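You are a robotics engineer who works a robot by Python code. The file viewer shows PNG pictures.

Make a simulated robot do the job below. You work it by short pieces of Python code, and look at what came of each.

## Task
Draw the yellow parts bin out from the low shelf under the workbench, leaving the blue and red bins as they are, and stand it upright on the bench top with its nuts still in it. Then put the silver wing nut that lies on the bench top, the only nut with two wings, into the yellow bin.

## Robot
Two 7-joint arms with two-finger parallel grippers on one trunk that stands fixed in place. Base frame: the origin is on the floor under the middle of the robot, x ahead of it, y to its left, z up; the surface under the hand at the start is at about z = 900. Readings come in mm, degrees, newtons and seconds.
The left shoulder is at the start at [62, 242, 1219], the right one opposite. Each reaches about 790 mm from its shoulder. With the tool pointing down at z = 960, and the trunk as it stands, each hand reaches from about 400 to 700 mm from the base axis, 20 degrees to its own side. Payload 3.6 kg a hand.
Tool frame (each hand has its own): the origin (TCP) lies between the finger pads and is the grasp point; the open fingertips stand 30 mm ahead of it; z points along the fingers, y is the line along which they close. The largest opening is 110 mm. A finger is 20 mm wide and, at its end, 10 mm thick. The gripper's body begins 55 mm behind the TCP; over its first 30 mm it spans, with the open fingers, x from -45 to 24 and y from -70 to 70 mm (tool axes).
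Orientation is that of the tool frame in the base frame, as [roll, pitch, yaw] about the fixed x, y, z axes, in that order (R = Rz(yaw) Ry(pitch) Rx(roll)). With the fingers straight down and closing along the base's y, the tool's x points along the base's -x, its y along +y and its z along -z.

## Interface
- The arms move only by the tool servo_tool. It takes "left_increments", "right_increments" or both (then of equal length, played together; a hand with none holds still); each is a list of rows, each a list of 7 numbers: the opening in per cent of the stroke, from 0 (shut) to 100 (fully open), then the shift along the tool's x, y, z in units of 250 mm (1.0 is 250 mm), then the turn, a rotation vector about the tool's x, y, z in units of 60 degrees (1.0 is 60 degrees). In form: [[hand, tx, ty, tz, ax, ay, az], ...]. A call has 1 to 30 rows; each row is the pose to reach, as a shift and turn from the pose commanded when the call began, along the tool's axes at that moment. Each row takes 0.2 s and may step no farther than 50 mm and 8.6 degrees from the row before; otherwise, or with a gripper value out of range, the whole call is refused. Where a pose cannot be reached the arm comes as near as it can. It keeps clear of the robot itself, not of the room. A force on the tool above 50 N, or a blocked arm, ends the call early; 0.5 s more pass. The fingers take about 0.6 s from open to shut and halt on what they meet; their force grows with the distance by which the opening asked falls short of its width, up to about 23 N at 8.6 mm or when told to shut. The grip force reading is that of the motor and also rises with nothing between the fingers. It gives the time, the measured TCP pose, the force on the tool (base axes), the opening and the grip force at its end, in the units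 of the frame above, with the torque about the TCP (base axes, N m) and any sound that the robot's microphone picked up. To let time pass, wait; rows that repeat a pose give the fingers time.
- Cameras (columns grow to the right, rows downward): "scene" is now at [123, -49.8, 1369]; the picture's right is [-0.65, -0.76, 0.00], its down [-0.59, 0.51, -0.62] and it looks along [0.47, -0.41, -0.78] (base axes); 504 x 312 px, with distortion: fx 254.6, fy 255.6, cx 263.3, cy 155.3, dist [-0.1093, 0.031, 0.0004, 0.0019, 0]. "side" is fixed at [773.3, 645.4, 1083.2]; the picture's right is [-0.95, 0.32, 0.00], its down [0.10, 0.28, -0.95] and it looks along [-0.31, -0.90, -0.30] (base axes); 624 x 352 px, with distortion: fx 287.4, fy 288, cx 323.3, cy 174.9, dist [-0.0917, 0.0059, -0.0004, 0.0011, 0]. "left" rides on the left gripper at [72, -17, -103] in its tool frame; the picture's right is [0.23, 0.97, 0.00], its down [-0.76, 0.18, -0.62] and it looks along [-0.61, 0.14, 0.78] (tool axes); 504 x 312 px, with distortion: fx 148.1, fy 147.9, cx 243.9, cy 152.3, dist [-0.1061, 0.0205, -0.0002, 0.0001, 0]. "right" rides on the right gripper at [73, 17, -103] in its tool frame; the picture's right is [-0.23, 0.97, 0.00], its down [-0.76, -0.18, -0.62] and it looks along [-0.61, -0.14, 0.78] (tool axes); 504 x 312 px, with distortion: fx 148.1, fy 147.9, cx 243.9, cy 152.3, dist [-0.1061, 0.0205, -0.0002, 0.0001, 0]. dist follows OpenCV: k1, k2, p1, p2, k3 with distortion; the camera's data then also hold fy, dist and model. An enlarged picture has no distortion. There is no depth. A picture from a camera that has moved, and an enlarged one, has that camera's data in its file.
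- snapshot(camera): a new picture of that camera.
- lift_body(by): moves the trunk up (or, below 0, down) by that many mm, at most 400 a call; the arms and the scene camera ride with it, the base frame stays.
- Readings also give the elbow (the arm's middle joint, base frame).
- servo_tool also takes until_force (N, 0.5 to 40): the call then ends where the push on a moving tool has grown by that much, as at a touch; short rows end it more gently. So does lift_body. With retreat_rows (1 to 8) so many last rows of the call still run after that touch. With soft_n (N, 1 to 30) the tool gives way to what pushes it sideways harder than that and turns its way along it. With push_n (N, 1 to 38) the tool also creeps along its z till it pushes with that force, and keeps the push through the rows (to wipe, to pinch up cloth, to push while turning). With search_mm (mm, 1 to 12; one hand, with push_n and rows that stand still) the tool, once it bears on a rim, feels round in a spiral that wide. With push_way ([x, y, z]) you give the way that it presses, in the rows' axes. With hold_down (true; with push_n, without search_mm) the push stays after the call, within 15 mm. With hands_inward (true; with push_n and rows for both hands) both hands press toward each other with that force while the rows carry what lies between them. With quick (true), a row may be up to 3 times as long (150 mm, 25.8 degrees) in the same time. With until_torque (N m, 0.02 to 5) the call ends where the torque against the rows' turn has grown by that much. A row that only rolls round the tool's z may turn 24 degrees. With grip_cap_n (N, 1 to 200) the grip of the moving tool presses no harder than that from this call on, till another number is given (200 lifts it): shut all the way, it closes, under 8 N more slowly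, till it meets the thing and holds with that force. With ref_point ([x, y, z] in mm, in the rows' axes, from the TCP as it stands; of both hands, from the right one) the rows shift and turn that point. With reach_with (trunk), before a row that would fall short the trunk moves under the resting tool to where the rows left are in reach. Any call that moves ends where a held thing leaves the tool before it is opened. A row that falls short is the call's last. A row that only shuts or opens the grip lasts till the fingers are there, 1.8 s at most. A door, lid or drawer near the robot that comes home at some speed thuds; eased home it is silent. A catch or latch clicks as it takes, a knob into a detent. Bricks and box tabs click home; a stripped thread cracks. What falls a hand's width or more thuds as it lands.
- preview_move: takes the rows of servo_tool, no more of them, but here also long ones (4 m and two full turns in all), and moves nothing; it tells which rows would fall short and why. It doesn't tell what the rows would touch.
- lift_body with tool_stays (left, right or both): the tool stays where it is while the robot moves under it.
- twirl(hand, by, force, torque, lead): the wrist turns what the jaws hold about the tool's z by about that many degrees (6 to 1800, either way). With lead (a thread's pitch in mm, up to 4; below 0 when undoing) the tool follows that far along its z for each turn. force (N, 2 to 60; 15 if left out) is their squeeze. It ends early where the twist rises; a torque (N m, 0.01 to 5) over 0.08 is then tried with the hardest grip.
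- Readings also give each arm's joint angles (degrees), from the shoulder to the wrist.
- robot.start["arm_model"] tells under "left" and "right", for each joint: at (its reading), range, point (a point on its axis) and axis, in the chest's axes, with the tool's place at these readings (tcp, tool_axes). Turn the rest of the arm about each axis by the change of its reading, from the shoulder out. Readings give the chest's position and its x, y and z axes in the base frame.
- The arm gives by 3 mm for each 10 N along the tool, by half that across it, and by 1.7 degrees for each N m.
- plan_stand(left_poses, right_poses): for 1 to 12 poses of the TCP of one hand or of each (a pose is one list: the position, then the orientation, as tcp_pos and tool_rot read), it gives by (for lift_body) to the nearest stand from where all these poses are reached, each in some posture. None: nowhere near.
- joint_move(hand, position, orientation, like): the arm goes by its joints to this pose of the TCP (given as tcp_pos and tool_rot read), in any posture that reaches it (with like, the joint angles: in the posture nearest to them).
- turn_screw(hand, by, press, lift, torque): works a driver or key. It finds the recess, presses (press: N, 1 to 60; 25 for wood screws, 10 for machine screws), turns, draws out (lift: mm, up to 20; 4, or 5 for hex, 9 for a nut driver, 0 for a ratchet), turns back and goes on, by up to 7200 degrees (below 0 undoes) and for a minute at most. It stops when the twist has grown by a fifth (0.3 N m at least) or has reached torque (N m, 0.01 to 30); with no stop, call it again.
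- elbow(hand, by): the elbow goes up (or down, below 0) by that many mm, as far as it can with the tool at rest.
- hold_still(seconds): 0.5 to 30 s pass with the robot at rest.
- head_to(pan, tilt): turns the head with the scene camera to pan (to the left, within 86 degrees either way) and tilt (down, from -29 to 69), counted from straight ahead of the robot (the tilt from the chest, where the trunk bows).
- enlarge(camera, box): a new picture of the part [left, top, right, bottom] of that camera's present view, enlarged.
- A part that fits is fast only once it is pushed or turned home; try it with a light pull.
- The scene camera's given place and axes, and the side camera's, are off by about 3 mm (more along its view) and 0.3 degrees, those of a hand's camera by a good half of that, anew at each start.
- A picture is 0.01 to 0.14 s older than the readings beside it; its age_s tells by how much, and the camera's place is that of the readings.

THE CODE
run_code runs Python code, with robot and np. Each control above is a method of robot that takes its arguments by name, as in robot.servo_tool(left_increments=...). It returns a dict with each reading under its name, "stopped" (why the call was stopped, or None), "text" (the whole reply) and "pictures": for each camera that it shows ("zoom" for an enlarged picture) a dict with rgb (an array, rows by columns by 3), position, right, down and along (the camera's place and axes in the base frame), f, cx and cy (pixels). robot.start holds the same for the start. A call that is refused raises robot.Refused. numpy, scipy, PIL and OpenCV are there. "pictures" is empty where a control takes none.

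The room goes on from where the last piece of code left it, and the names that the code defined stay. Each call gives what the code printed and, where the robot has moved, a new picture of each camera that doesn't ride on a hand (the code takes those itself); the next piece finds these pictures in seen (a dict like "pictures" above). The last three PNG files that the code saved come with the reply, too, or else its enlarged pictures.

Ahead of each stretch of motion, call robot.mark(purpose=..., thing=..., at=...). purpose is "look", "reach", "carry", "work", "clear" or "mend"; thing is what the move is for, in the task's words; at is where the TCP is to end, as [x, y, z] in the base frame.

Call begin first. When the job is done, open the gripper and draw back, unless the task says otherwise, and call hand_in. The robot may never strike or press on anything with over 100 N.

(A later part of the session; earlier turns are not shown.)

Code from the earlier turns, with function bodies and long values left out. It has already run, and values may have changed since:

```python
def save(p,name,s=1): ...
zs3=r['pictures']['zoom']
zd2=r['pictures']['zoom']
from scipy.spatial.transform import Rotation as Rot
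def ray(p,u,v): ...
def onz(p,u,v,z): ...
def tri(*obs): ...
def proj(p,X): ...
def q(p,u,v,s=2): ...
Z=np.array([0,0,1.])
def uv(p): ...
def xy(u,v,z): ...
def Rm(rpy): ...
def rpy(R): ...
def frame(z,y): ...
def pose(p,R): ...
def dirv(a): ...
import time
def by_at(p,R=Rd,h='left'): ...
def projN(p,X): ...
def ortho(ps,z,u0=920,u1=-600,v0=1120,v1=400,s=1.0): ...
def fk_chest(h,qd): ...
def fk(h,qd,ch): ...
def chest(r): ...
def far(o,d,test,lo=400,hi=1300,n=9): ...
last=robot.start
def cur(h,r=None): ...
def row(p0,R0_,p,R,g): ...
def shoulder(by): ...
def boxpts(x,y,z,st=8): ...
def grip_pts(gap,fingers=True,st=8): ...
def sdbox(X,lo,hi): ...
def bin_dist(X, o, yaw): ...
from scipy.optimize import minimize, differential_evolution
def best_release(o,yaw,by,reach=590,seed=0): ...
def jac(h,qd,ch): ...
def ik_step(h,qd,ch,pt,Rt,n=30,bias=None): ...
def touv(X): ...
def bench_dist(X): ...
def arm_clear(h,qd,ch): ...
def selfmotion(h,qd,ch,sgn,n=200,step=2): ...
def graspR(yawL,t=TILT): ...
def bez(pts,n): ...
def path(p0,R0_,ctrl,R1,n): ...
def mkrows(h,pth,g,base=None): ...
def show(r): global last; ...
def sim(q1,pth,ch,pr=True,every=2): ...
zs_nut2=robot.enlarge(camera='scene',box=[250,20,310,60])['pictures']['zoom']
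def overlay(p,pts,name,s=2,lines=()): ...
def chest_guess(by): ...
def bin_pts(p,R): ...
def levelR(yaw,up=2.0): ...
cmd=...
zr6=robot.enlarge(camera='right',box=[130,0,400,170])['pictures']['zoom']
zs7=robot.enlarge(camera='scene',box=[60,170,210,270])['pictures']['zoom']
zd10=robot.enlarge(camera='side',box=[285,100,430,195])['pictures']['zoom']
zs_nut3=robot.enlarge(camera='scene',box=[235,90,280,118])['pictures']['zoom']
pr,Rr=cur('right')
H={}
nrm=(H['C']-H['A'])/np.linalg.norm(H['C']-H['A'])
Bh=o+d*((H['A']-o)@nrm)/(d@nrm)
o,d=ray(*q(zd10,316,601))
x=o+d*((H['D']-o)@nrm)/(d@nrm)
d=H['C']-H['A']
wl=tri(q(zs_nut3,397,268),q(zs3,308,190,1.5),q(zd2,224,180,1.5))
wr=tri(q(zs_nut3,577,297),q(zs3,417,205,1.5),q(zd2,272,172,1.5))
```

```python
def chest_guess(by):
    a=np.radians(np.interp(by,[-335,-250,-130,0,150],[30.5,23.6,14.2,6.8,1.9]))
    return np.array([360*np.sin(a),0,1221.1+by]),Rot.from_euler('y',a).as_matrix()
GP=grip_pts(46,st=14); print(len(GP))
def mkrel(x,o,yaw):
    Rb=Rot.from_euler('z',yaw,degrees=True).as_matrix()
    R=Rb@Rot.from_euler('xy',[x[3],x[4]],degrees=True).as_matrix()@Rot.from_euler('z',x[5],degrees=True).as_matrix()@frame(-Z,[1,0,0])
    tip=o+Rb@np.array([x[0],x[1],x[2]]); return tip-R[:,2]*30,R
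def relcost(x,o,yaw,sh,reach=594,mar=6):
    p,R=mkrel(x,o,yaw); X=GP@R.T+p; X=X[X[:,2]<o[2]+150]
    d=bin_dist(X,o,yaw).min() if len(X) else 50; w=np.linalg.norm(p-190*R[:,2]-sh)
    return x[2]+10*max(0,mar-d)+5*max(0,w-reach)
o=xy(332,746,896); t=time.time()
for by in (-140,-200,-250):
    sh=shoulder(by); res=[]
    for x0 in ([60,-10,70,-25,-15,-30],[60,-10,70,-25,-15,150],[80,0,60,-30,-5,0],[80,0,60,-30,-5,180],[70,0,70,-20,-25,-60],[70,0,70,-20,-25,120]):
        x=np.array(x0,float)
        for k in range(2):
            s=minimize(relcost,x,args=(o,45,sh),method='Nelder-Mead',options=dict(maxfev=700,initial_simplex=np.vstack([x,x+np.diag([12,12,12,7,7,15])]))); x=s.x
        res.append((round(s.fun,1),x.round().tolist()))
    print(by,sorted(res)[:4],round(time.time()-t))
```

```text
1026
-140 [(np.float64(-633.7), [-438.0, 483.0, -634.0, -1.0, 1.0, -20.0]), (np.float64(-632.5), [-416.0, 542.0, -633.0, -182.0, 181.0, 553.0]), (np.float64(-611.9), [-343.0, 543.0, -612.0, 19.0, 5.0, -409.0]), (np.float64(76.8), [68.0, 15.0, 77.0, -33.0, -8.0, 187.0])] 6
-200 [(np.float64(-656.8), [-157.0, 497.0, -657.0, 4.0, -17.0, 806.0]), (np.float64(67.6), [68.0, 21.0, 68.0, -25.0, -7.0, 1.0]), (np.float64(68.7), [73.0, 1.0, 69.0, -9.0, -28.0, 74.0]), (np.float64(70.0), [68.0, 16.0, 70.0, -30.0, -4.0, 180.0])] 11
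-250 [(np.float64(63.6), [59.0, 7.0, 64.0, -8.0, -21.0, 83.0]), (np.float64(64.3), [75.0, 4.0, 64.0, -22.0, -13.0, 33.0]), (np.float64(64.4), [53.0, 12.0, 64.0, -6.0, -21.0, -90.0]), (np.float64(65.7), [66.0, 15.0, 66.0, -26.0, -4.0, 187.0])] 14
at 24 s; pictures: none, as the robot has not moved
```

```python
GP=grip_pts(50,st=12)
qn=np.array(last['right_joint angles']); ch=chest(last)
cmd=(cmd[0]+Z*400,cmd[1]); print(cmd[0],cur('right')[0])
Rp=levelR(44.5)
pC=xy(305,610,1045)
pthC=path(cmd[0],cmd[1],[xy(240,335,1050),xy(255,400,1048),pC],Rp,11)
q1=sim(qn,pthC,ch,every=2); print('bin clear',[round(bench_dist(bin_pts(p,R)).min()) for p,R in pthC])
sm=selfmotion('right',q1,ch,+1,n=100,step=3)
pP=xy(333,746,1003)
nut=xy(104.2,818.7,896)
def nutR(tilt,yaw=53): return graspR(yaw,tilt)
for i in (0,20,30,40):
    q2=sm[i]; print('== elbow',uv(fk('right',q2,ch)[2][3]), 'up by',(fk('right',q2,ch)[2][3]-fk('right',q1,ch)[2][3])[2].round())
    for by in np.linspace(150,-200,15):
        c=chest_guess(by); q2,e=ik_step('right',q2,c,pC,Rp)
    print('  trunk down',q2.round(),uv(fk('right',q2,c)[2][3]),arm_clear('right',q2,c))
    q2=sim(q2,path(pC,Rp,[pP+Z*45,pP],Rp,8),c,every=7)
    Rn=nutR(15); pn=nut+Z*7-Rn[:,2]*30
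    q2=sim(q2,path(pP,Rp,[pP-Rp[:,2]*120,pn+Z*150,pn],Rn,14),c,every=6)
```

```text
[406.4 -67.7 990. ] [407.9 -68.3 989.5]
    [ 240.5  337.3 1007.5] [  17.   -1.  -46.  102.   24. -132.  123.] el [ -57.8  248.1 1075.9] (199, 204, 112) e0.000
    [ 249.7  376.8 1037.7] [  22.   -2.  -40.  102.   27. -136.  120.] el [ -38.4  262.2 1085.6] (196, 201, 116) e0.000
    [ 265.   441.5 1045.3] [  30.    1.  -36.   93.   30. -130.  116.] el [ -22.4  304.1 1106.2] (186, 191, 114) e0.000
    [ 281.   509.4 1046.2] [  39.    5.  -36.   80.   32. -119.  112.] el [  -6.8  346.1 1136.9] (194, 199, 115) e0.000
    [ 295.2  569.2 1045.6] [  48.    6.  -37.   64.   32. -107.  107.] el [  12.9  374.8 1172.9] (220, 225, 114) e0.000
    [ 304.9  609.8 1045. ] [ 56.   5. -39.  49.  30. -97. 102.] el [  34.   387.3 1205.9] (250, 246, 113) e0.000
bin clear [27, 26, 34, 39, 41, 42, 42, 42, 42, 41, 41]
== elbow [  32.9  390.1 1208. ] up by 2.0
  trunk down [  92.  -23.   13.   87.   15. -164.   90.] [211.7 388.3 952.8] (13, 18, 114)
    [ 307.6  622.7 1045.2] [  93.  -23.   12.   84.   17. -164.   91.] el [212.4 388.7 957.2] (15, 20, 114) e0.034
    [ 332.9  745.8 1003. ] [  99.   -2.   -1.   54.   25. -133.   85.] el [156.7 482.1 984.2] (24, 29, 71) e0.000
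    [ 331.2  737.6 1015.7] [ 100.   -3.    1.   54.   26. -137.   86.] el [161.2 478.  990.8] (31, 36, 84) e0.000
    [ 198.6  760.7 1055.9] [ 104.   -1.   24.   67.   31. -164.   78.] el [ 146.   495.  1010.7] (51, 56, 124) e0.000
    [103.9 810.3 947.2] [  93.   11.   31.   68.   37. -161.   63.] el [ 87.9 531.7 950.9] (-9, -4, 16) e0.000
    [103.1 810.8 932. ] [  91.   11.   31.   68.   37. -160.   62.] el [ 84.5 531.2 941.5] (-19, -14, 0) e0.000
== elbow [  27.6  431.5 1268.9] up by 63.0
  trunk down [ 126.   29.  -80.   87.  128. -150.  155.] [  33.   551.9 1101.7] (99, 147, 113)
    [ 307.6  622.7 1045.2] [ 124.   29.  -77.   84.  126. -150.  153.] el [  36.5  552.7 1094.5] (96, 139, 114) e0.000
    [ 332.9  745.8 1003. ] [ 111.   20.  -59.   54.   83. -128.  110.] el [  82.4  541.4 1039.2] (69, 84, 71) e0.000
    [ 331.2  737.6 1015.7] [ 112.   20.  -58.   54.   86. -131.  112.] el [  82.6  540.6 1045.2] (73, 90, 84) e0.000
    [ 198.6  760.7 1055.9] [ 115.   39.  -53.   67.  116. -154.  118.] el [ -15.1  575.2 1054.7] (76, 100, 124) e0.000
    [103.9 810.3 947.2] [  96.   50.  -38.   68.  108. -144.   95.] el [-80.3 581.4 985.3] (25, 30, 16) e0.000
    [103.1 810.8 932. ] [  94.   50.  -38.   68.  107. -142.   93.] el [-82.2 580.5 977.7] (18, 23, 0) e0.000
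== elbow [  38.1  436.1 1305. ] up by 99.0
  trunk down [ 139.   29.  -99.   87.  125. -127.  143.] [  17.3  537.2 1151.3] (119, 196, 113)
    [ 307.6  622.7 1045.2] [ 138.   29.  -98.   84.  123. -127.  140.] el [  19.8  539.  1146.1] (117, 191, 114) e0.000
    [ 332.9  745.8 1003. ] [ 124.   23.  -90.   54.  100. -112.  109.] el [  63.3  542.  1090.8] (96, 136, 71) e0.000
    [ 331.2  737.6 1015.7] [ 126.   24.  -89.   54.  103. -114.  110.] el [  61.6  540.8 1097.8] (99, 143, 84) e0.000
    [ 198.6  760.7 1055.9] [ 132.   43.  -86.   67.  120. -127.  105.] el [ -46.8  567.5 1108.8] (100, 154, 124) e0.000
    [103.9 810.3 947.2] [ 119.   58.  -82.   68.  116. -117.   85.] el [-114.3  578.  1049.5] (73, 94, 16) e0.000
    [103.1 810.8 932. ] [ 117.   58.  -82.   68.  116. -116.   84.] el [-115.6  578.5 1043.5] (70, 89, 0) e0.000
== elbow [  55.9  428.4 1337.8] up by 132.0
  trunk down [ 153.   25. -121.   87.  128. -106.  132.] [  10.8  502.7 1207.2] (136, 246, 113)
    [ 307.6  622.7 1045.2] [ 152.   25. -120.   84.  127. -105.  129.] el [  13.5  505.9 1202.1] (135, 246, 114) e0.000
    [ 332.9  745.8 1003. ] [ 136.   21. -117.   54.  115.  -96.  105.] el [  61.7  526.2 1135.3] (116, 180, 71) e0.000
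    [ 331.2  737.6 1015.7] [ 137.   21. -116.   54.  117.  -98.  105.] el [  58.8  524.2 1142.6] (118, 188, 84) e0.000
    [ 198.6  760.7 1055.9] [ 147.   41. -114.   67.  127. -109.   97.] el [ -56.   548.5 1156.7] (119, 202, 124) e0.000
    [103.9 810.3 947.2] [ 137.   56. -114.   68.  124. -102.   78.] el [-118.6  568.8 1095.1] (95, 140, 16) e0.000
    [103.1 810.8 932. ] [ 136.   57. -114.   68.  124. -100.   77.] el [-118.9  570.2 1089.2] (92, 134, 0) e0.000
at 24 s; pictures: none, as the robot has not moved
```

```python
rr=mkrows('right',pthC,0,base=cmd)
pv=robot.preview_move(right_increments=rr)['text']; print(pv)
if pv.startswith('every'):
    show(robot.servo_tool(right_increments=rr)); cmd=pthC[-1]
    if last['stopped'] is None:
        show(robot.elbow(hand='right',by=float(round(1320-last['right_elbow'][2]))))
```

```text
right rows 11 max step 35.3 mm 1.2 deg
every row is in reach
stopped None t 26.8
  left_tcp_pos [405.3, 224.3, 1194.1]
  left_tool_rot [-180.0, 0.0, 180.0]
  left_force [-0.2, 0.3, 0.8]
  left_torque [-0.03, 0.01, 0.01]
  left_finger_gap 109.9
  left_gripper_force 0.0
  left_joint angles [105.3, 50.8, -104.0, 114.9, 126.9, -100.0, 93.5]
  left_elbow [247.5, 466.4, 1414.2]
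  right_tcp_pos [650.5, -215.6, 1046.2]
  right_tool_rot [177.9, 34.7, 133.7]
  right_force [0.4, -0.5, -4.1]
  right_torque [-0.31, 0.32, -0.02]
  right_finger_gap 2.9
  right_gripper_force 22.8
  right_joint angles [56.1, 4.1, -37.6, 48.0, 29.2, -96.2, 100.4]
  right_elbow [298.4, -248.8, 1210.8]
  right joints allow a turn about the tool's z of [100.0, -290.0]
  trunk travel left (down, up) [-485.0, 278.0]
  chest position [12.9, 0.3, 1372.7]
  chest axes [[0.9994, 0.0, -0.0336], [0.0, 1.0, 0.0], [0.0336, 0.0, 0.9994]]
  head pan, tilt [-40.7, 51.6]
  R tcp uv [ 308.3  611.9 1046.2] elbow uv [  35.6  386.8 1210.8]  L elbow uv [ 504.5 -155.5 1414.2]
  clear (253, 248, 115)
stopped None t 29.1
  left_tcp_pos [405.0, 224.3, 1194.3]
  left_tool_rot [-180.0, 0.0, 180.0]
  left_force [0.1, -0.1, 0.8]
  left_torque [0.03, 0.0, 0.01]
  left_finger_gap 109.9
  left_gripper_force 0.0
  left_joint angles [105.3, 50.8, -104.0, 114.9, 127.0, -100.0, 93.5]
  left_elbow [247.5, 466.4, 1414.2]
  right_tcp_pos [650.2, -215.1, 1045.8]
  right_tool_rot [178.0, 34.5, 133.7]
  right_force [0.3, -0.2, -3.6]
  right_torque [-0.31, 0.31, 0.02]
  right_finger_gap 2.9
  right_gripper_force 23.5
  right_joint angles [56.3, 4.3, -38.6, 47.9, 29.9, -96.2, 100.9]
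  right_elbow [300.4, -247.1, 1206.3]
  trunk travel left (down, up) [-486.0, 277.0]
  chest position [12.7, 0.3, 1372.7]
  chest axes [[0.9994, 0.0, -0.0334], [0.0, 1.0, 0.0], [0.0334, 0.0, 0.9994]]
  head pan, tilt [-40.7, 51.6]
  R tcp uv [ 308.5  611.3 1045.8] elbow uv [  38.2  387.  1206.3]  L elbow uv [ 504.5 -155.5 1414.2]
  clear (253, 247, 115)
at 29 s; pictures: scene, side
```

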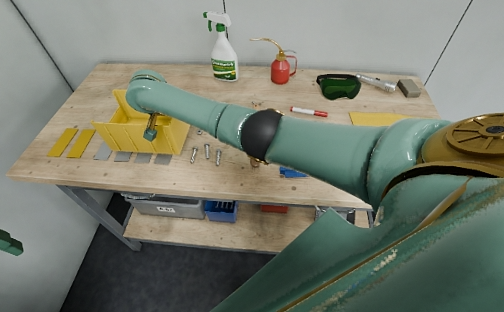

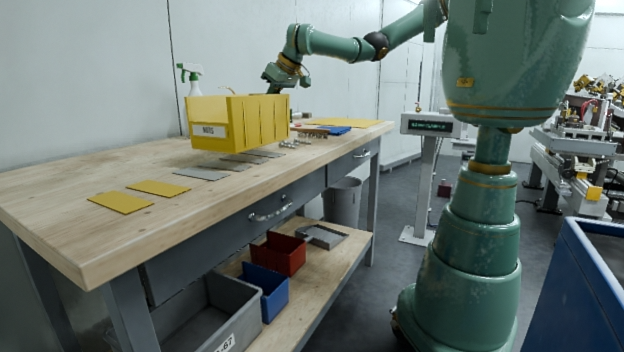

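```python
print(last['text'])
qn=np.array(last['right_joint angles']); ch=chest(last)
for qq in selfmotion('right',qn,ch,+1,n=60,step=3)[::5]: print('up',qq.round(),fk('right',qq,ch)[2][3])
for qq in selfmotion('right',qn,ch,-1,n=60,step=3)[::5]: print('dn',qq.round(),fk('right',qq,ch)[2][3])
```

```text
time_s: 29.1
left_tcp_pos: [405.0, 224.3, 1194.3]
left_tool_rot: [-180.0, 0.0, 180.0]
left_force: [0.1, -0.1, 0.8]
left_torque: [0.03, 0.0, 0.01]
left_finger_gap: 109.9
left_gripper_force: 0.0
left_joint angles: [105.3, 50.8, -104.0, 114.9, 127.0, -100.0, 93.5]
left_elbow: [247.5, 466.4, 1414.2]
right_tcp_pos: [650.2, -215.1, 1045.8]
right_tool_rot: [178.0, 34.5, 133.7]
right_force: [0.3, -0.2, -3.6]
right_torque: [-0.31, 0.31, 0.02]
right_finger_gap: 2.9
right_gripper_force: 23.5
right_joint angles: [56.3, 4.3, -38.6, 47.9, 29.9, -96.2, 100.9]
right_elbow: [300.4, -247.1, 1206.3]
trunk travel left (down, up): [-486.0, 277.0]
chest position: [12.7, 0.3, 1372.7]
chest axes: [[0.9994, 0.0, -0.0334], [0.0, 1.0, 0.0], [0.0334, 0.0, 0.9994]]
head pan, tilt: [-40.7, 51.6]
up [ 57.   5. -41.  48.  32. -96. 102.] [ 300.7 -249.3 1211. ]
up [ 60.   8. -51.  48.  41. -95. 106.] [ 306.7 -261.9 1222.6]
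up [ 64.  10. -62.  48.  49. -94. 110.] [ 313.  -271.9 1236.7]
up [ 68.  12. -73.  48.  57. -91. 113.] [ 319.3 -278.8 1252.6]
up [ 72.  13. -84.  48.  65. -88. 116.] [ 325.4 -282.4 1269.7]
up [ 77.  13. -95.  48.  72. -83. 118.] [ 331.  -282.4 1287.3]
up [  81.   12. -107.   48.   80.  -79.  119.] [ 335.9 -278.9 1304.8]
up [  85.   10. -118.   48.   87.  -74.  120.] [ 339.9 -271.9 1321.6]
up [  89.    8. -129.   48.   94.  -68.  120.] [ 342.9 -261.8 1336.9]
up [  92.    5. -139.   48.  102.  -62.  119.] [ 344.7 -249.  1350. ]
dn [ 56.   4. -37.  48.  28. -96. 100.] [ 298.5 -243.7 1207.1]
dn [ 54.   0. -27.  48.  19. -96.  95.] [ 293.2 -228.6 1199.4]
dn [ 52.  -4. -17.  48.  10. -94.  90.] [ 288.7 -212.4 1194.6]
dn [ 51.  -8.  -7.  48.   0. -92.  85.] [ 285.1 -195.8 1192.9]
dn [ 51. -12.   2.  48.  -9. -89.  80.] [ 282.4 -179.2 1194.1]
dn [ 51. -16.  11.  48. -19. -86.  76.] [ 280.7 -163.2 1198.1]
dn [ 53. -19.  21.  48. -28. -82.  71.] [ 280.  -148.3 1204.4]
dn [ 54. -23.  30.  48. -37. -78.  67.] [ 280.2 -134.8 1213. ]
at 29 s; pictures: none, as the robot has not moved
```

```python
q2=qn.copy()
for by in np.linspace(150,0,16):
    c=chest_guess(by); q2,e=ik_step('right',q2,c,cmd[0],cmd[1])
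print(q2.round(),uv(fk('right',q2,c)[2][3]),arm_clear('right',q2,c))
show(robot.lift_body(by=-150,tool_stays='right'))
```

```text
[  61.    2.  -22.   74.   40. -135.  107.] [  65.7  404.9 1060.7] (104, 109, 113)
stopped None t 32.1
  left_tcp_pos [405.3, 224.7, 1044.3]
  left_tool_rot [179.9, -0.1, -179.9]
  left_force [0.2, 0.0, 0.6]
  left_torque [-0.02, 0.04, 0.02]
  left_finger_gap 109.9
  left_gripper_force 0.1
  left_joint angles [110.7, 53.8, -103.8, 121.9, 126.9, -100.7, 97.9]
  left_elbow [264.6, 476.9, 1266.0]
  right_tcp_pos [650.2, -215.9, 1045.0]
  right_tool_rot [178.0, 35.0, 133.5]
  right_force [-0.5, 0.3, -4.2]
  right_torque [-0.32, 0.29, 0.03]
  right_finger_gap 2.9
  right_gripper_force 22.9
  right_joint angles [62.1, 1.4, -22.3, 72.7, 39.2, -134.5, 106.6]
  right_elbow [335.0, -237.8, 1066.8]
  trunk travel left (down, up) [-336.0, 427.0]
  chest position [42.2, 0.2, 1223.9]
  chest axes [[0.993, 0.0, -0.1177], [0.0, 1.0, 0.0], [0.1177, 0.0, 0.993]]
  head pan, tilt [-40.7, 51.6]
  R tcp uv [ 307.9  611.9 1045. ] elbow uv [  69.3  404.9 1066.8]  L elbow uv [ 524.  -150.8 1266. ]
  clear (110, 115, 117)
at 32 s; pictures: scene, side
```

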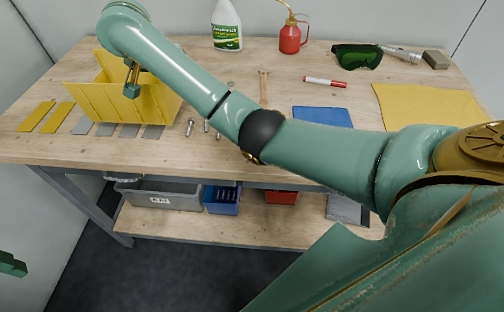

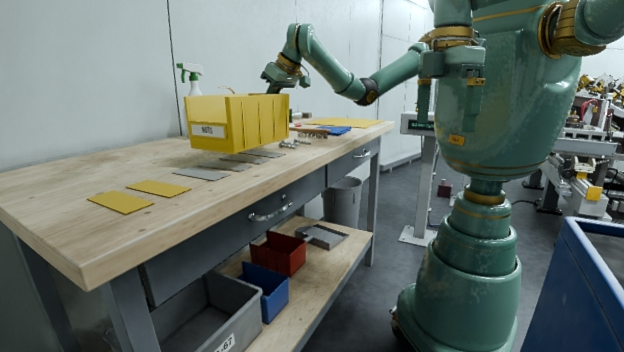

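```python
qn=np.array(last['right_joint angles']); ch=chest(last)
sm=selfmotion('right',qn,ch,+1,n=70,step=3)
for qq in sm[::6]:
    q2=qq.copy()
    for by in np.linspace(0,-200,21):
        c=chest_guess(by); q2,e=ik_step('right',q2,c,cmd[0],cmd[1])
    print('up',qq.round(),uv(fk('right',qq,ch)[2][3]),'->',q2.round(),uv(fk('right',q2,c)[2][3]),arm_clear('right',q2,c))
show(robot.elbow(hand='right',by=170))
```

```text
up [  62.    2.  -24.   73.   41. -135.  108.] [  65.9  407.9 1068.3] -> [  92.  -23.   13.   87.   15. -164.   90.] [211.7 388.3 952.8] (13, 18, 114)
up [  66.    8.  -33.   73.   53. -136.  116.] [  51.3  430.7 1081.7] -> [  92.  -23.   13.   87.   15. -164.   90.] [211.7 388.3 952.8] (13, 18, 114)
up [  70.   13.  -44.   73.   63. -134.  122.] [  37.7  452.5 1101.8] -> [ 121.   28.  -72.   87.  134. -163.  165.] [  42.   554.  1081.1] (90, 126, 113)
up [  76.   18.  -56.   73.   72. -129.  127.] [  26.5  471.1 1128.2] -> [ 121.   28.  -72.   87.  134. -162.  164.] [  41.5  553.9 1082.1] (91, 127, 113)
up [  83.   21.  -69.   73.   79. -123.  129.] [  18.9  484.4 1158.6] -> [ 124.   29.  -76.   87.  130. -155.  159.] [  36.6  553.  1093. ] (96, 138, 113)
up [  90.   23.  -82.   73.   85. -115.  131.] [  15.4  491.8 1190.8] -> [ 129.   29.  -83.   87.  127. -145.  153.] [  29.5  550.2 1110.8] (103, 156, 113)
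up [  97.   23.  -95.   73.   91. -107.  131.] [  15.8  493.3 1223.3] -> [ 135.   29.  -92.   87.  126. -134.  147.] [  21.6  543.6 1134.7] (113, 180, 113)
up [ 105.   22. -108.   73.   96.  -98.  131.] [  19.9  489.2 1255.1] -> [ 142.   29. -103.   87.  125. -123.  141.] [  15.   532.1 1162.3] (123, 207, 113)
up [ 112.   19. -120.   73.  101.  -89.  129.] [  27.7  479.4 1285.4] -> [ 149.   26. -114.   87.  127. -112.  135.] [  11.2  514.8 1191.4] (132, 236, 113)
up [ 118.   15. -132.   73.  107.  -79.  127.] [  38.9  464.2 1312.7] -> [ 156.   23. -126.   87.  129. -101.  129.] [  11.5  491.5 1219.7] (139, 246, 113)
up [ 122.   10. -143.   73.  114.  -70.  124.] [  53.2  444.2 1335.6] -> [ 163.   18. -137.   87.  133.  -90.  123.] [  16.6  463.4 1244.6] (143, 246, 113)
stopped None t 34.2
  left_tcp_pos [405.5, 224.7, 1044.3]
  left_tool_rot [179.9, -0.1, -179.9]
  left_force [0.1, 0.2, -0.2]
  left_torque [-0.01, -0.01, 0.02]
  left_finger_gap 109.9
  left_gripper_force 0.0
  left_joint angles [109.9, 53.6, -103.9, 121.6, 126.1, -100.2, 97.6]
  left_elbow [265.2, 475.8, 1267.7]
  right_tcp_pos [650.6, -216.0, 1044.9]
  right_tool_rot [178.2, 35.2, 133.5]
  right_force [-0.5, 0.1, -3.6]
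  right_torque [-0.21, 0.28, 0.04]
  right_finger_gap 2.9
  right_gripper_force 22.5
  right_joint angles [99.7, 22.9, -100.0, 72.2, 92.1, -102.6, 130.6]
  right_elbow [358.0, -335.9, 1237.1]
  trunk travel left (down, up) [-336.0, 427.0]
  chest position [42.6, 0.4, 1227.4]
  chest axes [[0.9934, -0.0001, -0.1144], [0.0001, 1.0, -0.0002], [0.1144, 0.0002, 0.9934]]
  head pan, tilt [-40.7, 51.6]
  R tcp uv [ 308.1  612.3 1044.9] elbow uv [  16.3  490.6 1237.1]  L elbow uv [ 523.7 -149.6 1267.7]
  clear (274, 247, 116)
at 34 s; pictures: scene, side
```

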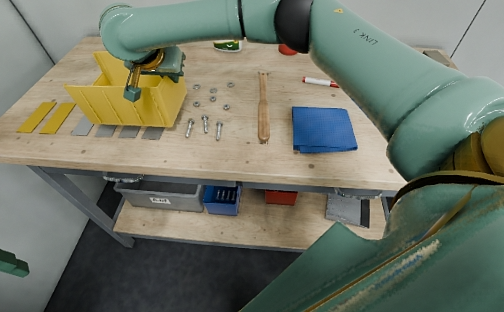

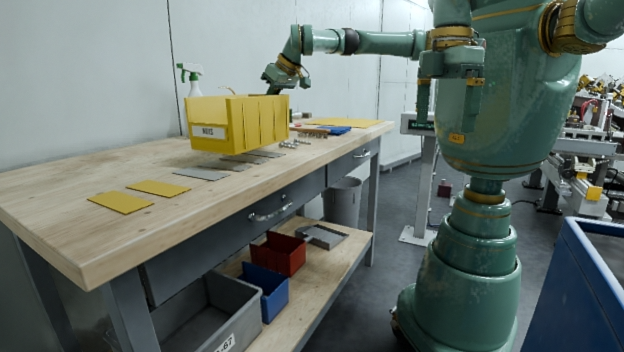

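```python
show(robot.lift_body(by=-205,tool_stays='right'))
```

```text
stopped None t 37.0
  left_tcp_pos [405.0, 225.0, 982.0]
  left_tool_rot [179.9, -0.1, 180.0]
  left_force [-0.6, -0.4, 0.2]
  left_torque [0.0, -0.01, -0.02]
  left_finger_gap 109.9
  left_gripper_force 0.0
  left_joint angles [107.0, 55.2, -100.9, 124.6, 123.0, -101.2, 100.3]
  left_elbow [274.8, 480.7, 1204.0]
  right_tcp_pos [649.6, -215.2, 1048.1]
  right_tool_rot [178.0, 35.0, 133.6]
  right_force [-0.4, 0.4, -3.8]
  right_torque [-0.27, 0.32, 0.01]
  right_finger_gap 2.9
  right_gripper_force 23.1
  right_joint angles [105.1, 25.4, -95.7, 77.4, 97.6, -111.4, 133.8]
  right_elbow [367.5, -348.0, 1210.2]
  right hand out of reach, approached as far as the arm can row 1
  trunk travel left (down, up) [-295.0, 468.0]
  chest position [55.4, -0.7, 1181.9]
  chest axes [[0.9882, 0.0, -0.1529], [0.0, 1.0, 0.0], [0.1529, 0.0, 0.9882]]
  head pan, tilt [-40.7, 51.6]
  R tcp uv [ 308.   611.  1048.1] elbow uv [  14.5  505.8 1210.2]  L elbow uv [ 533.9 -146.3 1204. ]
  clear (240, 249, 117)
at 37 s; pictures: scene, side
```

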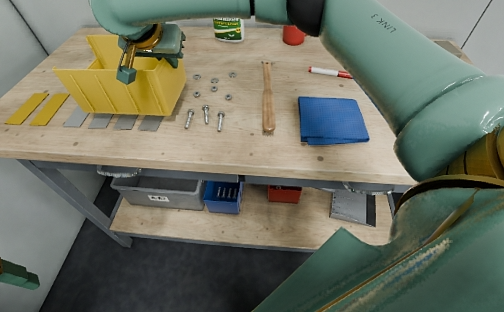

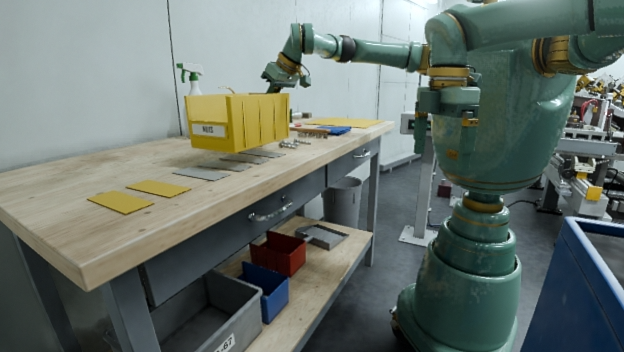

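```python
print(last['text'])
pr,Rr=cur('right')
print(robot.preview_move(right_increments=[row(pr,Rr,pr,Rr,0)])['text'])
for z in (1045,1003):
    print(robot.preview_move(right_increments=[row(pr,Rr,xy(333,746,z),Rp,0)])['text'])
print(robot.preview_move(right_increments=[row(pr,Rr,pr+Z*k,Rr,0) for k in (30,60,90,120,150)])['text'])
print(robot.plan_stand(right_poses=[pose(pr,Rr),pose(pP,Rp)])['text'])
save(robot.enlarge(camera='side',box=[260,0,624,205])['pictures']['zoom'],'a.png',2)
```

```text
time_s: 37.0
left_tcp_pos: [405.0, 225.0, 982.0]
left_tool_rot: [179.9, -0.1, 180.0]
left_force: [-0.6, -0.4, 0.2]
left_torque: [0.0, -0.01, -0.02]
left_finger_gap: 109.9
left_gripper_force: 0.0
left_joint angles: [107.0, 55.2, -100.9, 124.6, 123.0, -101.2, 100.3]
left_elbow: [274.8, 480.7, 1204.0]
right_tcp_pos: [649.6, -215.2, 1048.1]
right_tool_rot: [178.0, 35.0, 133.6]
right_force: [-0.4, 0.4, -3.8]
right_torque: [-0.27, 0.32, 0.01]
right_finger_gap: 2.9
right_gripper_force: 23.1
right_joint angles: [105.1, 25.4, -95.7, 77.4, 97.6, -111.4, 133.8]
right_elbow: [367.5, -348.0, 1210.2]
right hand out of reach, approached as far as the arm can: row 1
trunk travel left (down, up): [-295.0, 468.0]
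chest position: [55.4, -0.7, 1181.9]
chest axes: [[0.9882, 0.0, -0.1529], [0.0, 1.0, 0.0], [0.1529, 0.0, 0.9882]]
head pan, tilt: [-40.7, 51.6]
every row is in reach
right hand would fall short: row 1 (row 1: the arm is stretched; short by 4.0 mm and 0.0 degrees; the last pose is in reach with the trunk moved by -50.0 mm; with reach_with the robot looks for a place from which the rows are in reach)
right hand would fall short: row 1 (row 1: the arm is stretched; short by 4.0 mm and 0.0 degrees; the last pose is in reach with the trunk moved by -50.0 mm; with reach_with the robot looks for a place from which the rows are in reach)
every row is in reach
by: -200.0
at 37 s; pictures: scene, side, a.png
```

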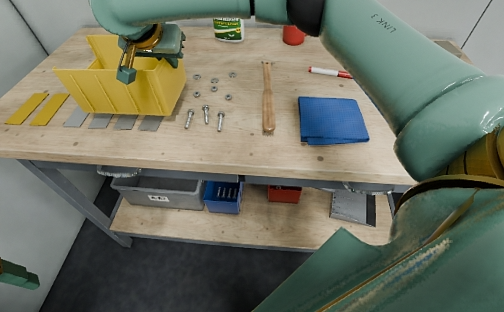

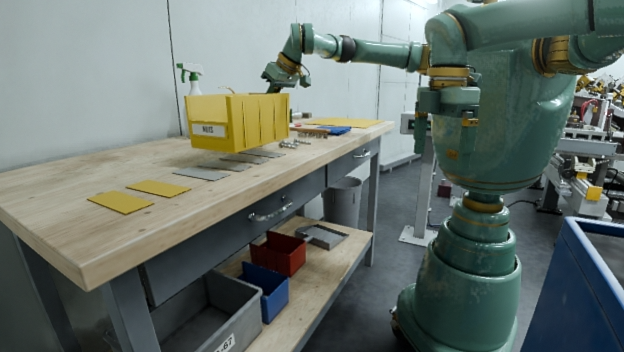

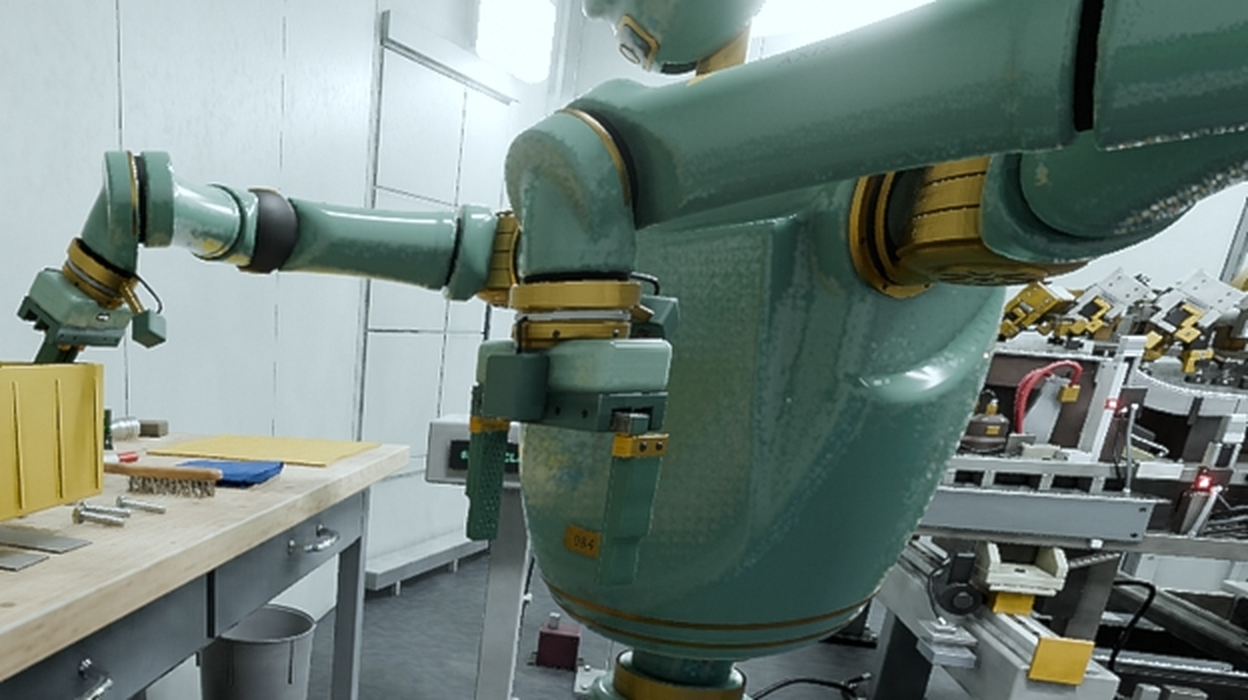

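```python
show(robot.lift_body(by=-150,tool_stays='right'))
```

```text
stopped None t 41.2
  left_tcp_pos [404.9, 224.2, 834.2]
  left_tool_rot [-180.0, -0.4, -179.9]
  left_force [0.9, -0.2, 0.4]
  left_torque [0.0, -0.02, -0.01]
  left_finger_gap 109.9
  left_gripper_force 0.0
  left_joint angles [116.8, 60.3, -98.8, 137.8, 124.1, -103.7, 109.7]
  left_elbow [313.0, 496.4, 1042.5]
  right_tcp_pos [647.1, -215.1, 1048.9]
  right_tool_rot [178.1, 35.0, 133.4]
  right_force [0.4, -0.5, -3.9]
  right_torque [-0.3, 0.3, 0.01]
  right_finger_gap 2.9
  right_gripper_force 23.1
  right_joint angles [134.3, 28.6, -94.3, 85.5, 124.0, -131.2, 144.1]
  right_elbow [396.8, -366.3, 1141.9]
  trunk travel left (down, up) [-145.0, 618.0]
  chest position [116.6, 0.4, 1028.9]
  chest axes [[0.9468, 0.0, -0.3219], [0.0, 1.0, 0.0], [0.3219, 0.0, 0.9468]]
  head pan, tilt [-40.7, 51.6]
  R tcp uv [ 306.3  609.1 1048.9] elbow uv [  22.3  539.5 1141.9]  L elbow uv [ 572.1 -130.5 1042.5]
  clear (123, 190, 117)
at 41 s; pictures: scene, side
```

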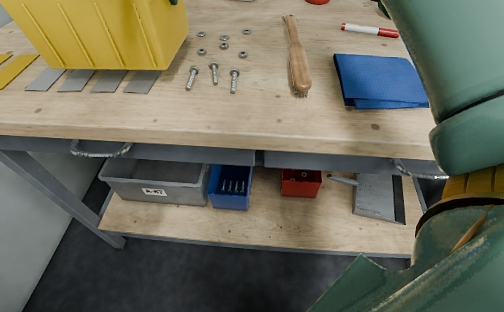

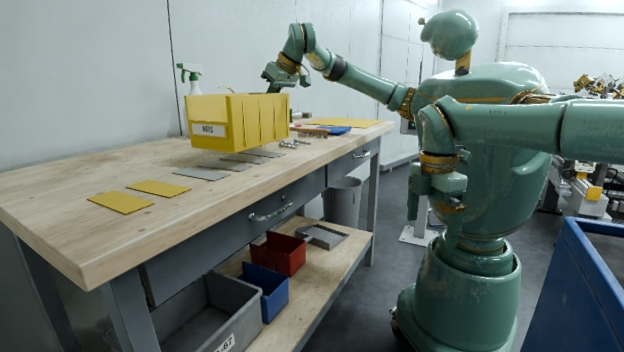

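```python
robot.mark(purpose='look',thing='place for the yellow parts bin on the bench top',at=[float(a) for a in cur('right')[0]])
show(robot.head_to(pan=-32,tilt=18))
robot.mark(purpose='carry',thing='yellow parts bin',at=[float(a) for a in pP])
pr,Rr=cur('right'); cmd=(pr.copy(),Rp)
pD=xy(332,745,1020)
pth=path(pr,Rp,[xy(332,745,1048),pD],Rp,8)
sim(np.array(last['right_joint angles']),pth,chest(last),every=4)
rr=mkrows('right',pth,0,base=cmd)
pv=robot.preview_move(right_increments=rr)['text']; print(pv)
if pv.startswith('every'):
    show(robot.servo_tool(right_increments=rr)); cmd=pth[-1]
    zd11=robot.enlarge(camera='side',box=[130,80,300,180])['pictures']['zoom']; save(zd11,'a.png',2)
    zs8=robot.enlarge(camera='scene',box=[90,20,350,180])['pictures']['zoom']; save(zs8,'b.png',2.5)
    save(robot.snapshot(camera='right')['pictures']['right'],'c.png',2)
```

```text
stopped None t 42.6
  left_tcp_pos [404.9, 224.9, 833.5]
  left_tool_rot [-180.0, -0.4, -179.9]
  left_force [0.6, 0.3, 0.4]
  left_torque [0.02, 0.01, 0.03]
  left_finger_gap 109.9
  left_gripper_force 0.1
  left_joint angles [116.7, 60.3, -98.8, 137.7, 124.0, -103.7, 109.7]
  left_elbow [313.0, 496.4, 1042.5]
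  right_tcp_pos [649.9, -214.8, 1047.0]
  right_tool_rot [178.0, 35.0, 133.6]
  right_force [0.0, 0.9, -4.6]
  right_torque [-0.26, 0.3, 0.01]
  right_finger_gap 2.9
  right_gripper_force 22.9
  right_joint angles [134.2, 28.6, -94.3, 85.5, 124.0, -131.2, 144.0]
  right_elbow [396.7, -367.5, 1145.2]
  trunk travel left (down, up) [-145.0, 618.0]
  chest position [117.1, 0.4, 1028.8]
  chest axes [[0.9466, 0.0, -0.3224], [0.0, 1.0, 0.0], [0.3224, 0.0, 0.9466]]
  head pan, tilt [-32.1, 18.1]
  R tcp uv [ 308.5  610.9 1047. ] elbow uv [  21.4  540.3 1145.2]  L elbow uv [ 572.1 -130.5 1042.5]
  clear (122, 189, 116)
    [ 310.6  622.9 1047. ] [ 133.   29.  -93.   83.  122. -131.  141.] el [  24.8  540.2 1138.7] (120, 184, 116) e0.000
    [ 324.8  704.  1042.1] [ 126.   25.  -86.   63.  106. -123.  120.] el [  49.6  540.7 1110.1] (109, 155, 111) e0.000
    [ 331.9  744.8 1020. ] [ 122.   22.  -84.   51.   98. -115.  108.] el [  67.7  536.4 1094.6] (103, 140, 88) e0.000
right rows 8 max step 22.3 mm 0.0 deg
every row is in reach
stopped None t 45.3
  left_tcp_pos [405.0, 224.9, 833.4]
  left_tool_rot [-180.0, -0.4, -179.9]
  left_force [0.8, 0.5, -0.2]
  left_torque [0.04, -0.04, -0.03]
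  left_finger_gap 109.9
  left_gripper_force 0.0
  left_joint angles [116.7, 60.3, -98.8, 137.7, 124.0, -103.7, 109.6]
  left_elbow [313.0, 496.4, 1042.5]
  right_tcp_pos [759.7, -295.6, 1021.4]
  right_tool_rot [178.0, 35.0, 133.6]
  right_force [-1.0, -0.3, -2.6]
  right_torque [-0.27, 0.31, 0.0]
  right_finger_gap 2.9
  right_gripper_force 22.8
  right_joint angles [122.5, 22.3, -85.1, 51.1, 98.3, -114.5, 107.8]
  right_elbow [426.5, -332.7, 1099.1]
  right joints allow a turn about the tool's z of [60.0, -280.0]
  trunk travel left (down, up) [-145.0, 618.0]
  chest position [116.0, 1.1, 1029.8]
  chest axes [[0.9466, 0.0, -0.3224], [0.0, 1.0, 0.0001], [0.3224, -0.0001, 0.9466]]
  head pan, tilt [-32.0, 18.1]
  R tcp uv [ 329.2  745.6 1021.4] elbow uv [  67.1  536.7 1099.1]  L elbow uv [ 572.1 -130.5 1042.5]
  clear (105, 142, 90)
at 45 s; pictures: scene, side, a.png, b.png, c.png
```

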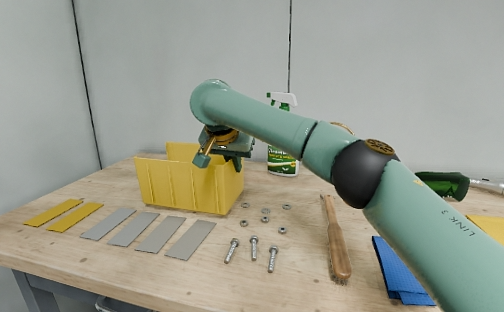

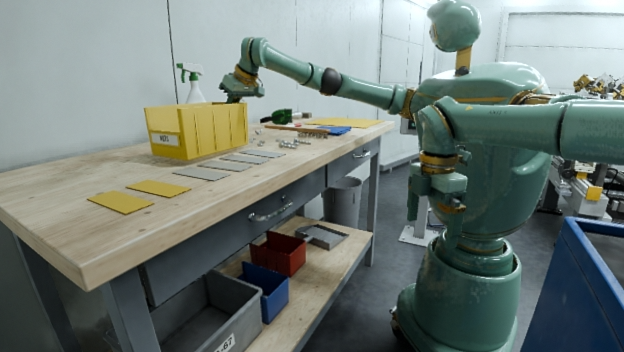

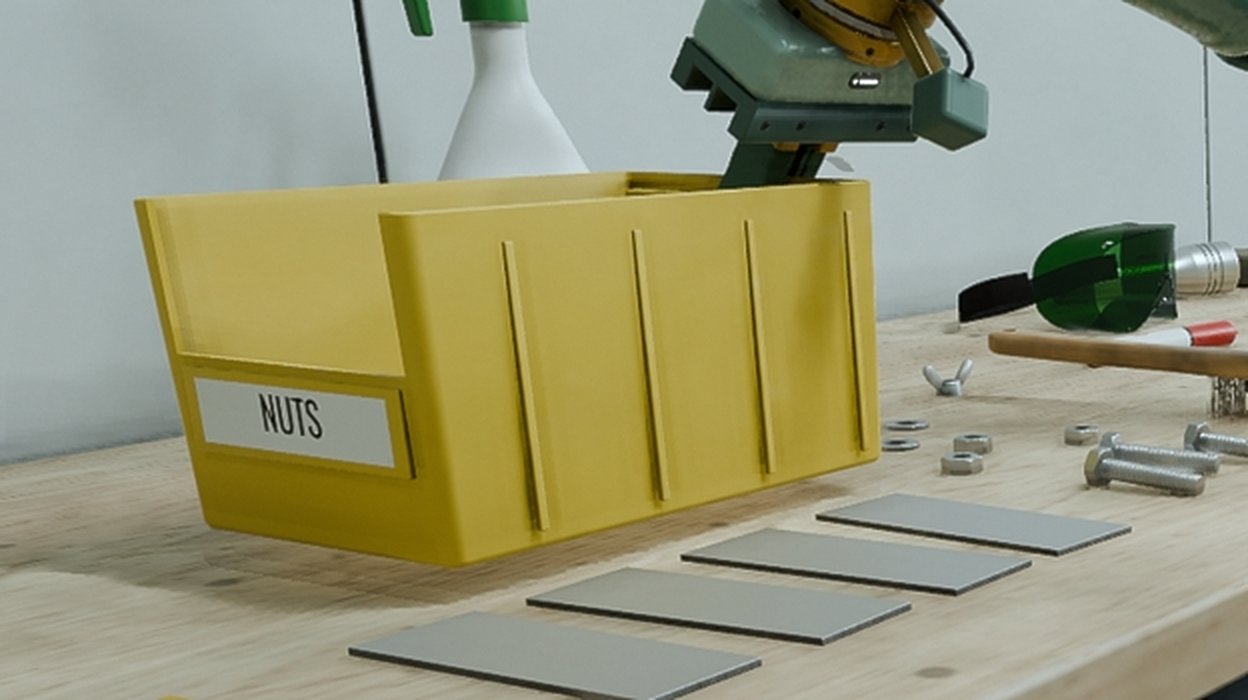

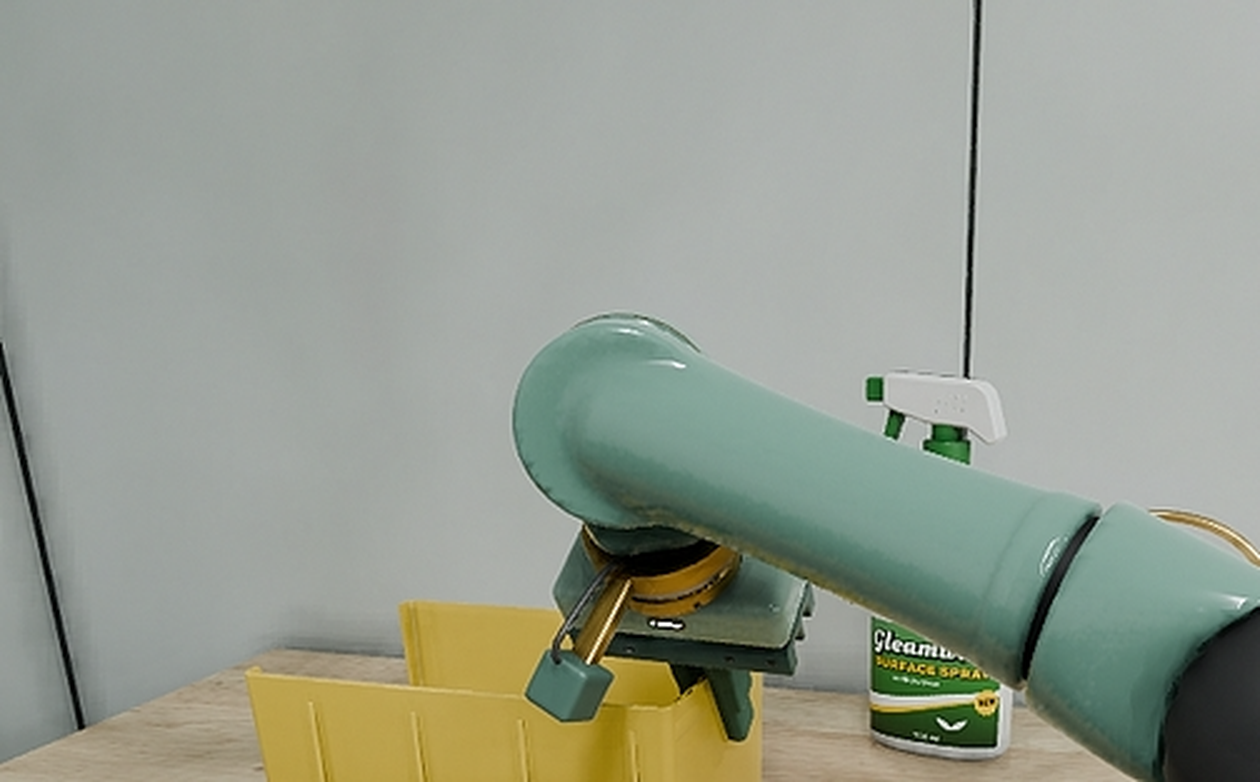

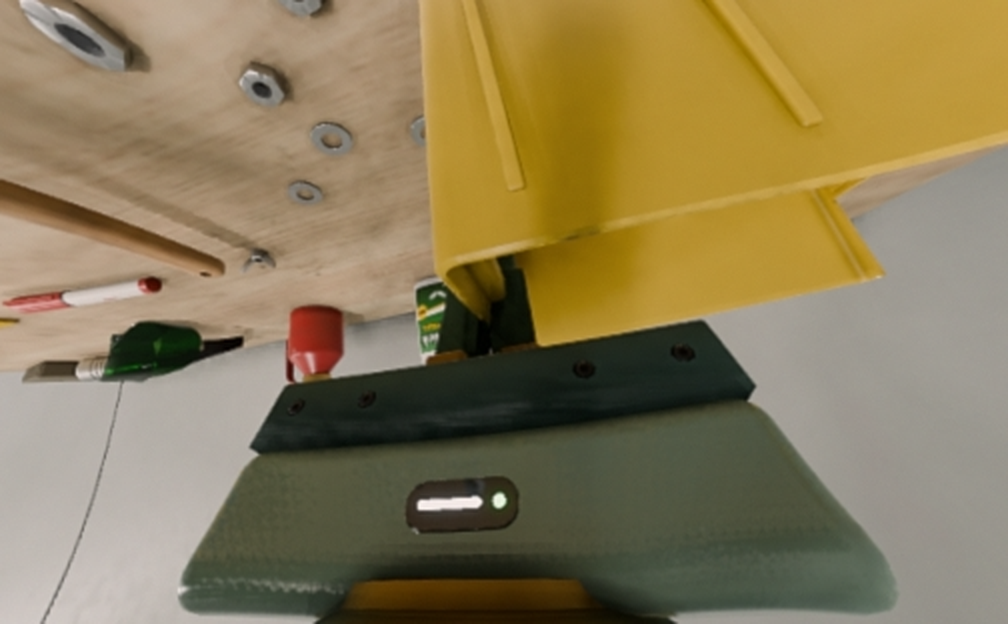

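```python
zs9=robot.enlarge(camera='scene',box=[125,140,305,252])['pictures']['zoom']; save(zs9,'a.png',2.5)
zr7=robot.enlarge(camera='right',box=[90,0,250,150])['pictures']['zoom']; save(zr7,'b.png',2.5)
zr_nut1=robot.enlarge(camera='right',box=[95,112,155,150])['pictures']['zoom']; save(zr_nut1,'c.png',2)
```

```text
at 45 s; pictures: a.png, b.png, c.png
```

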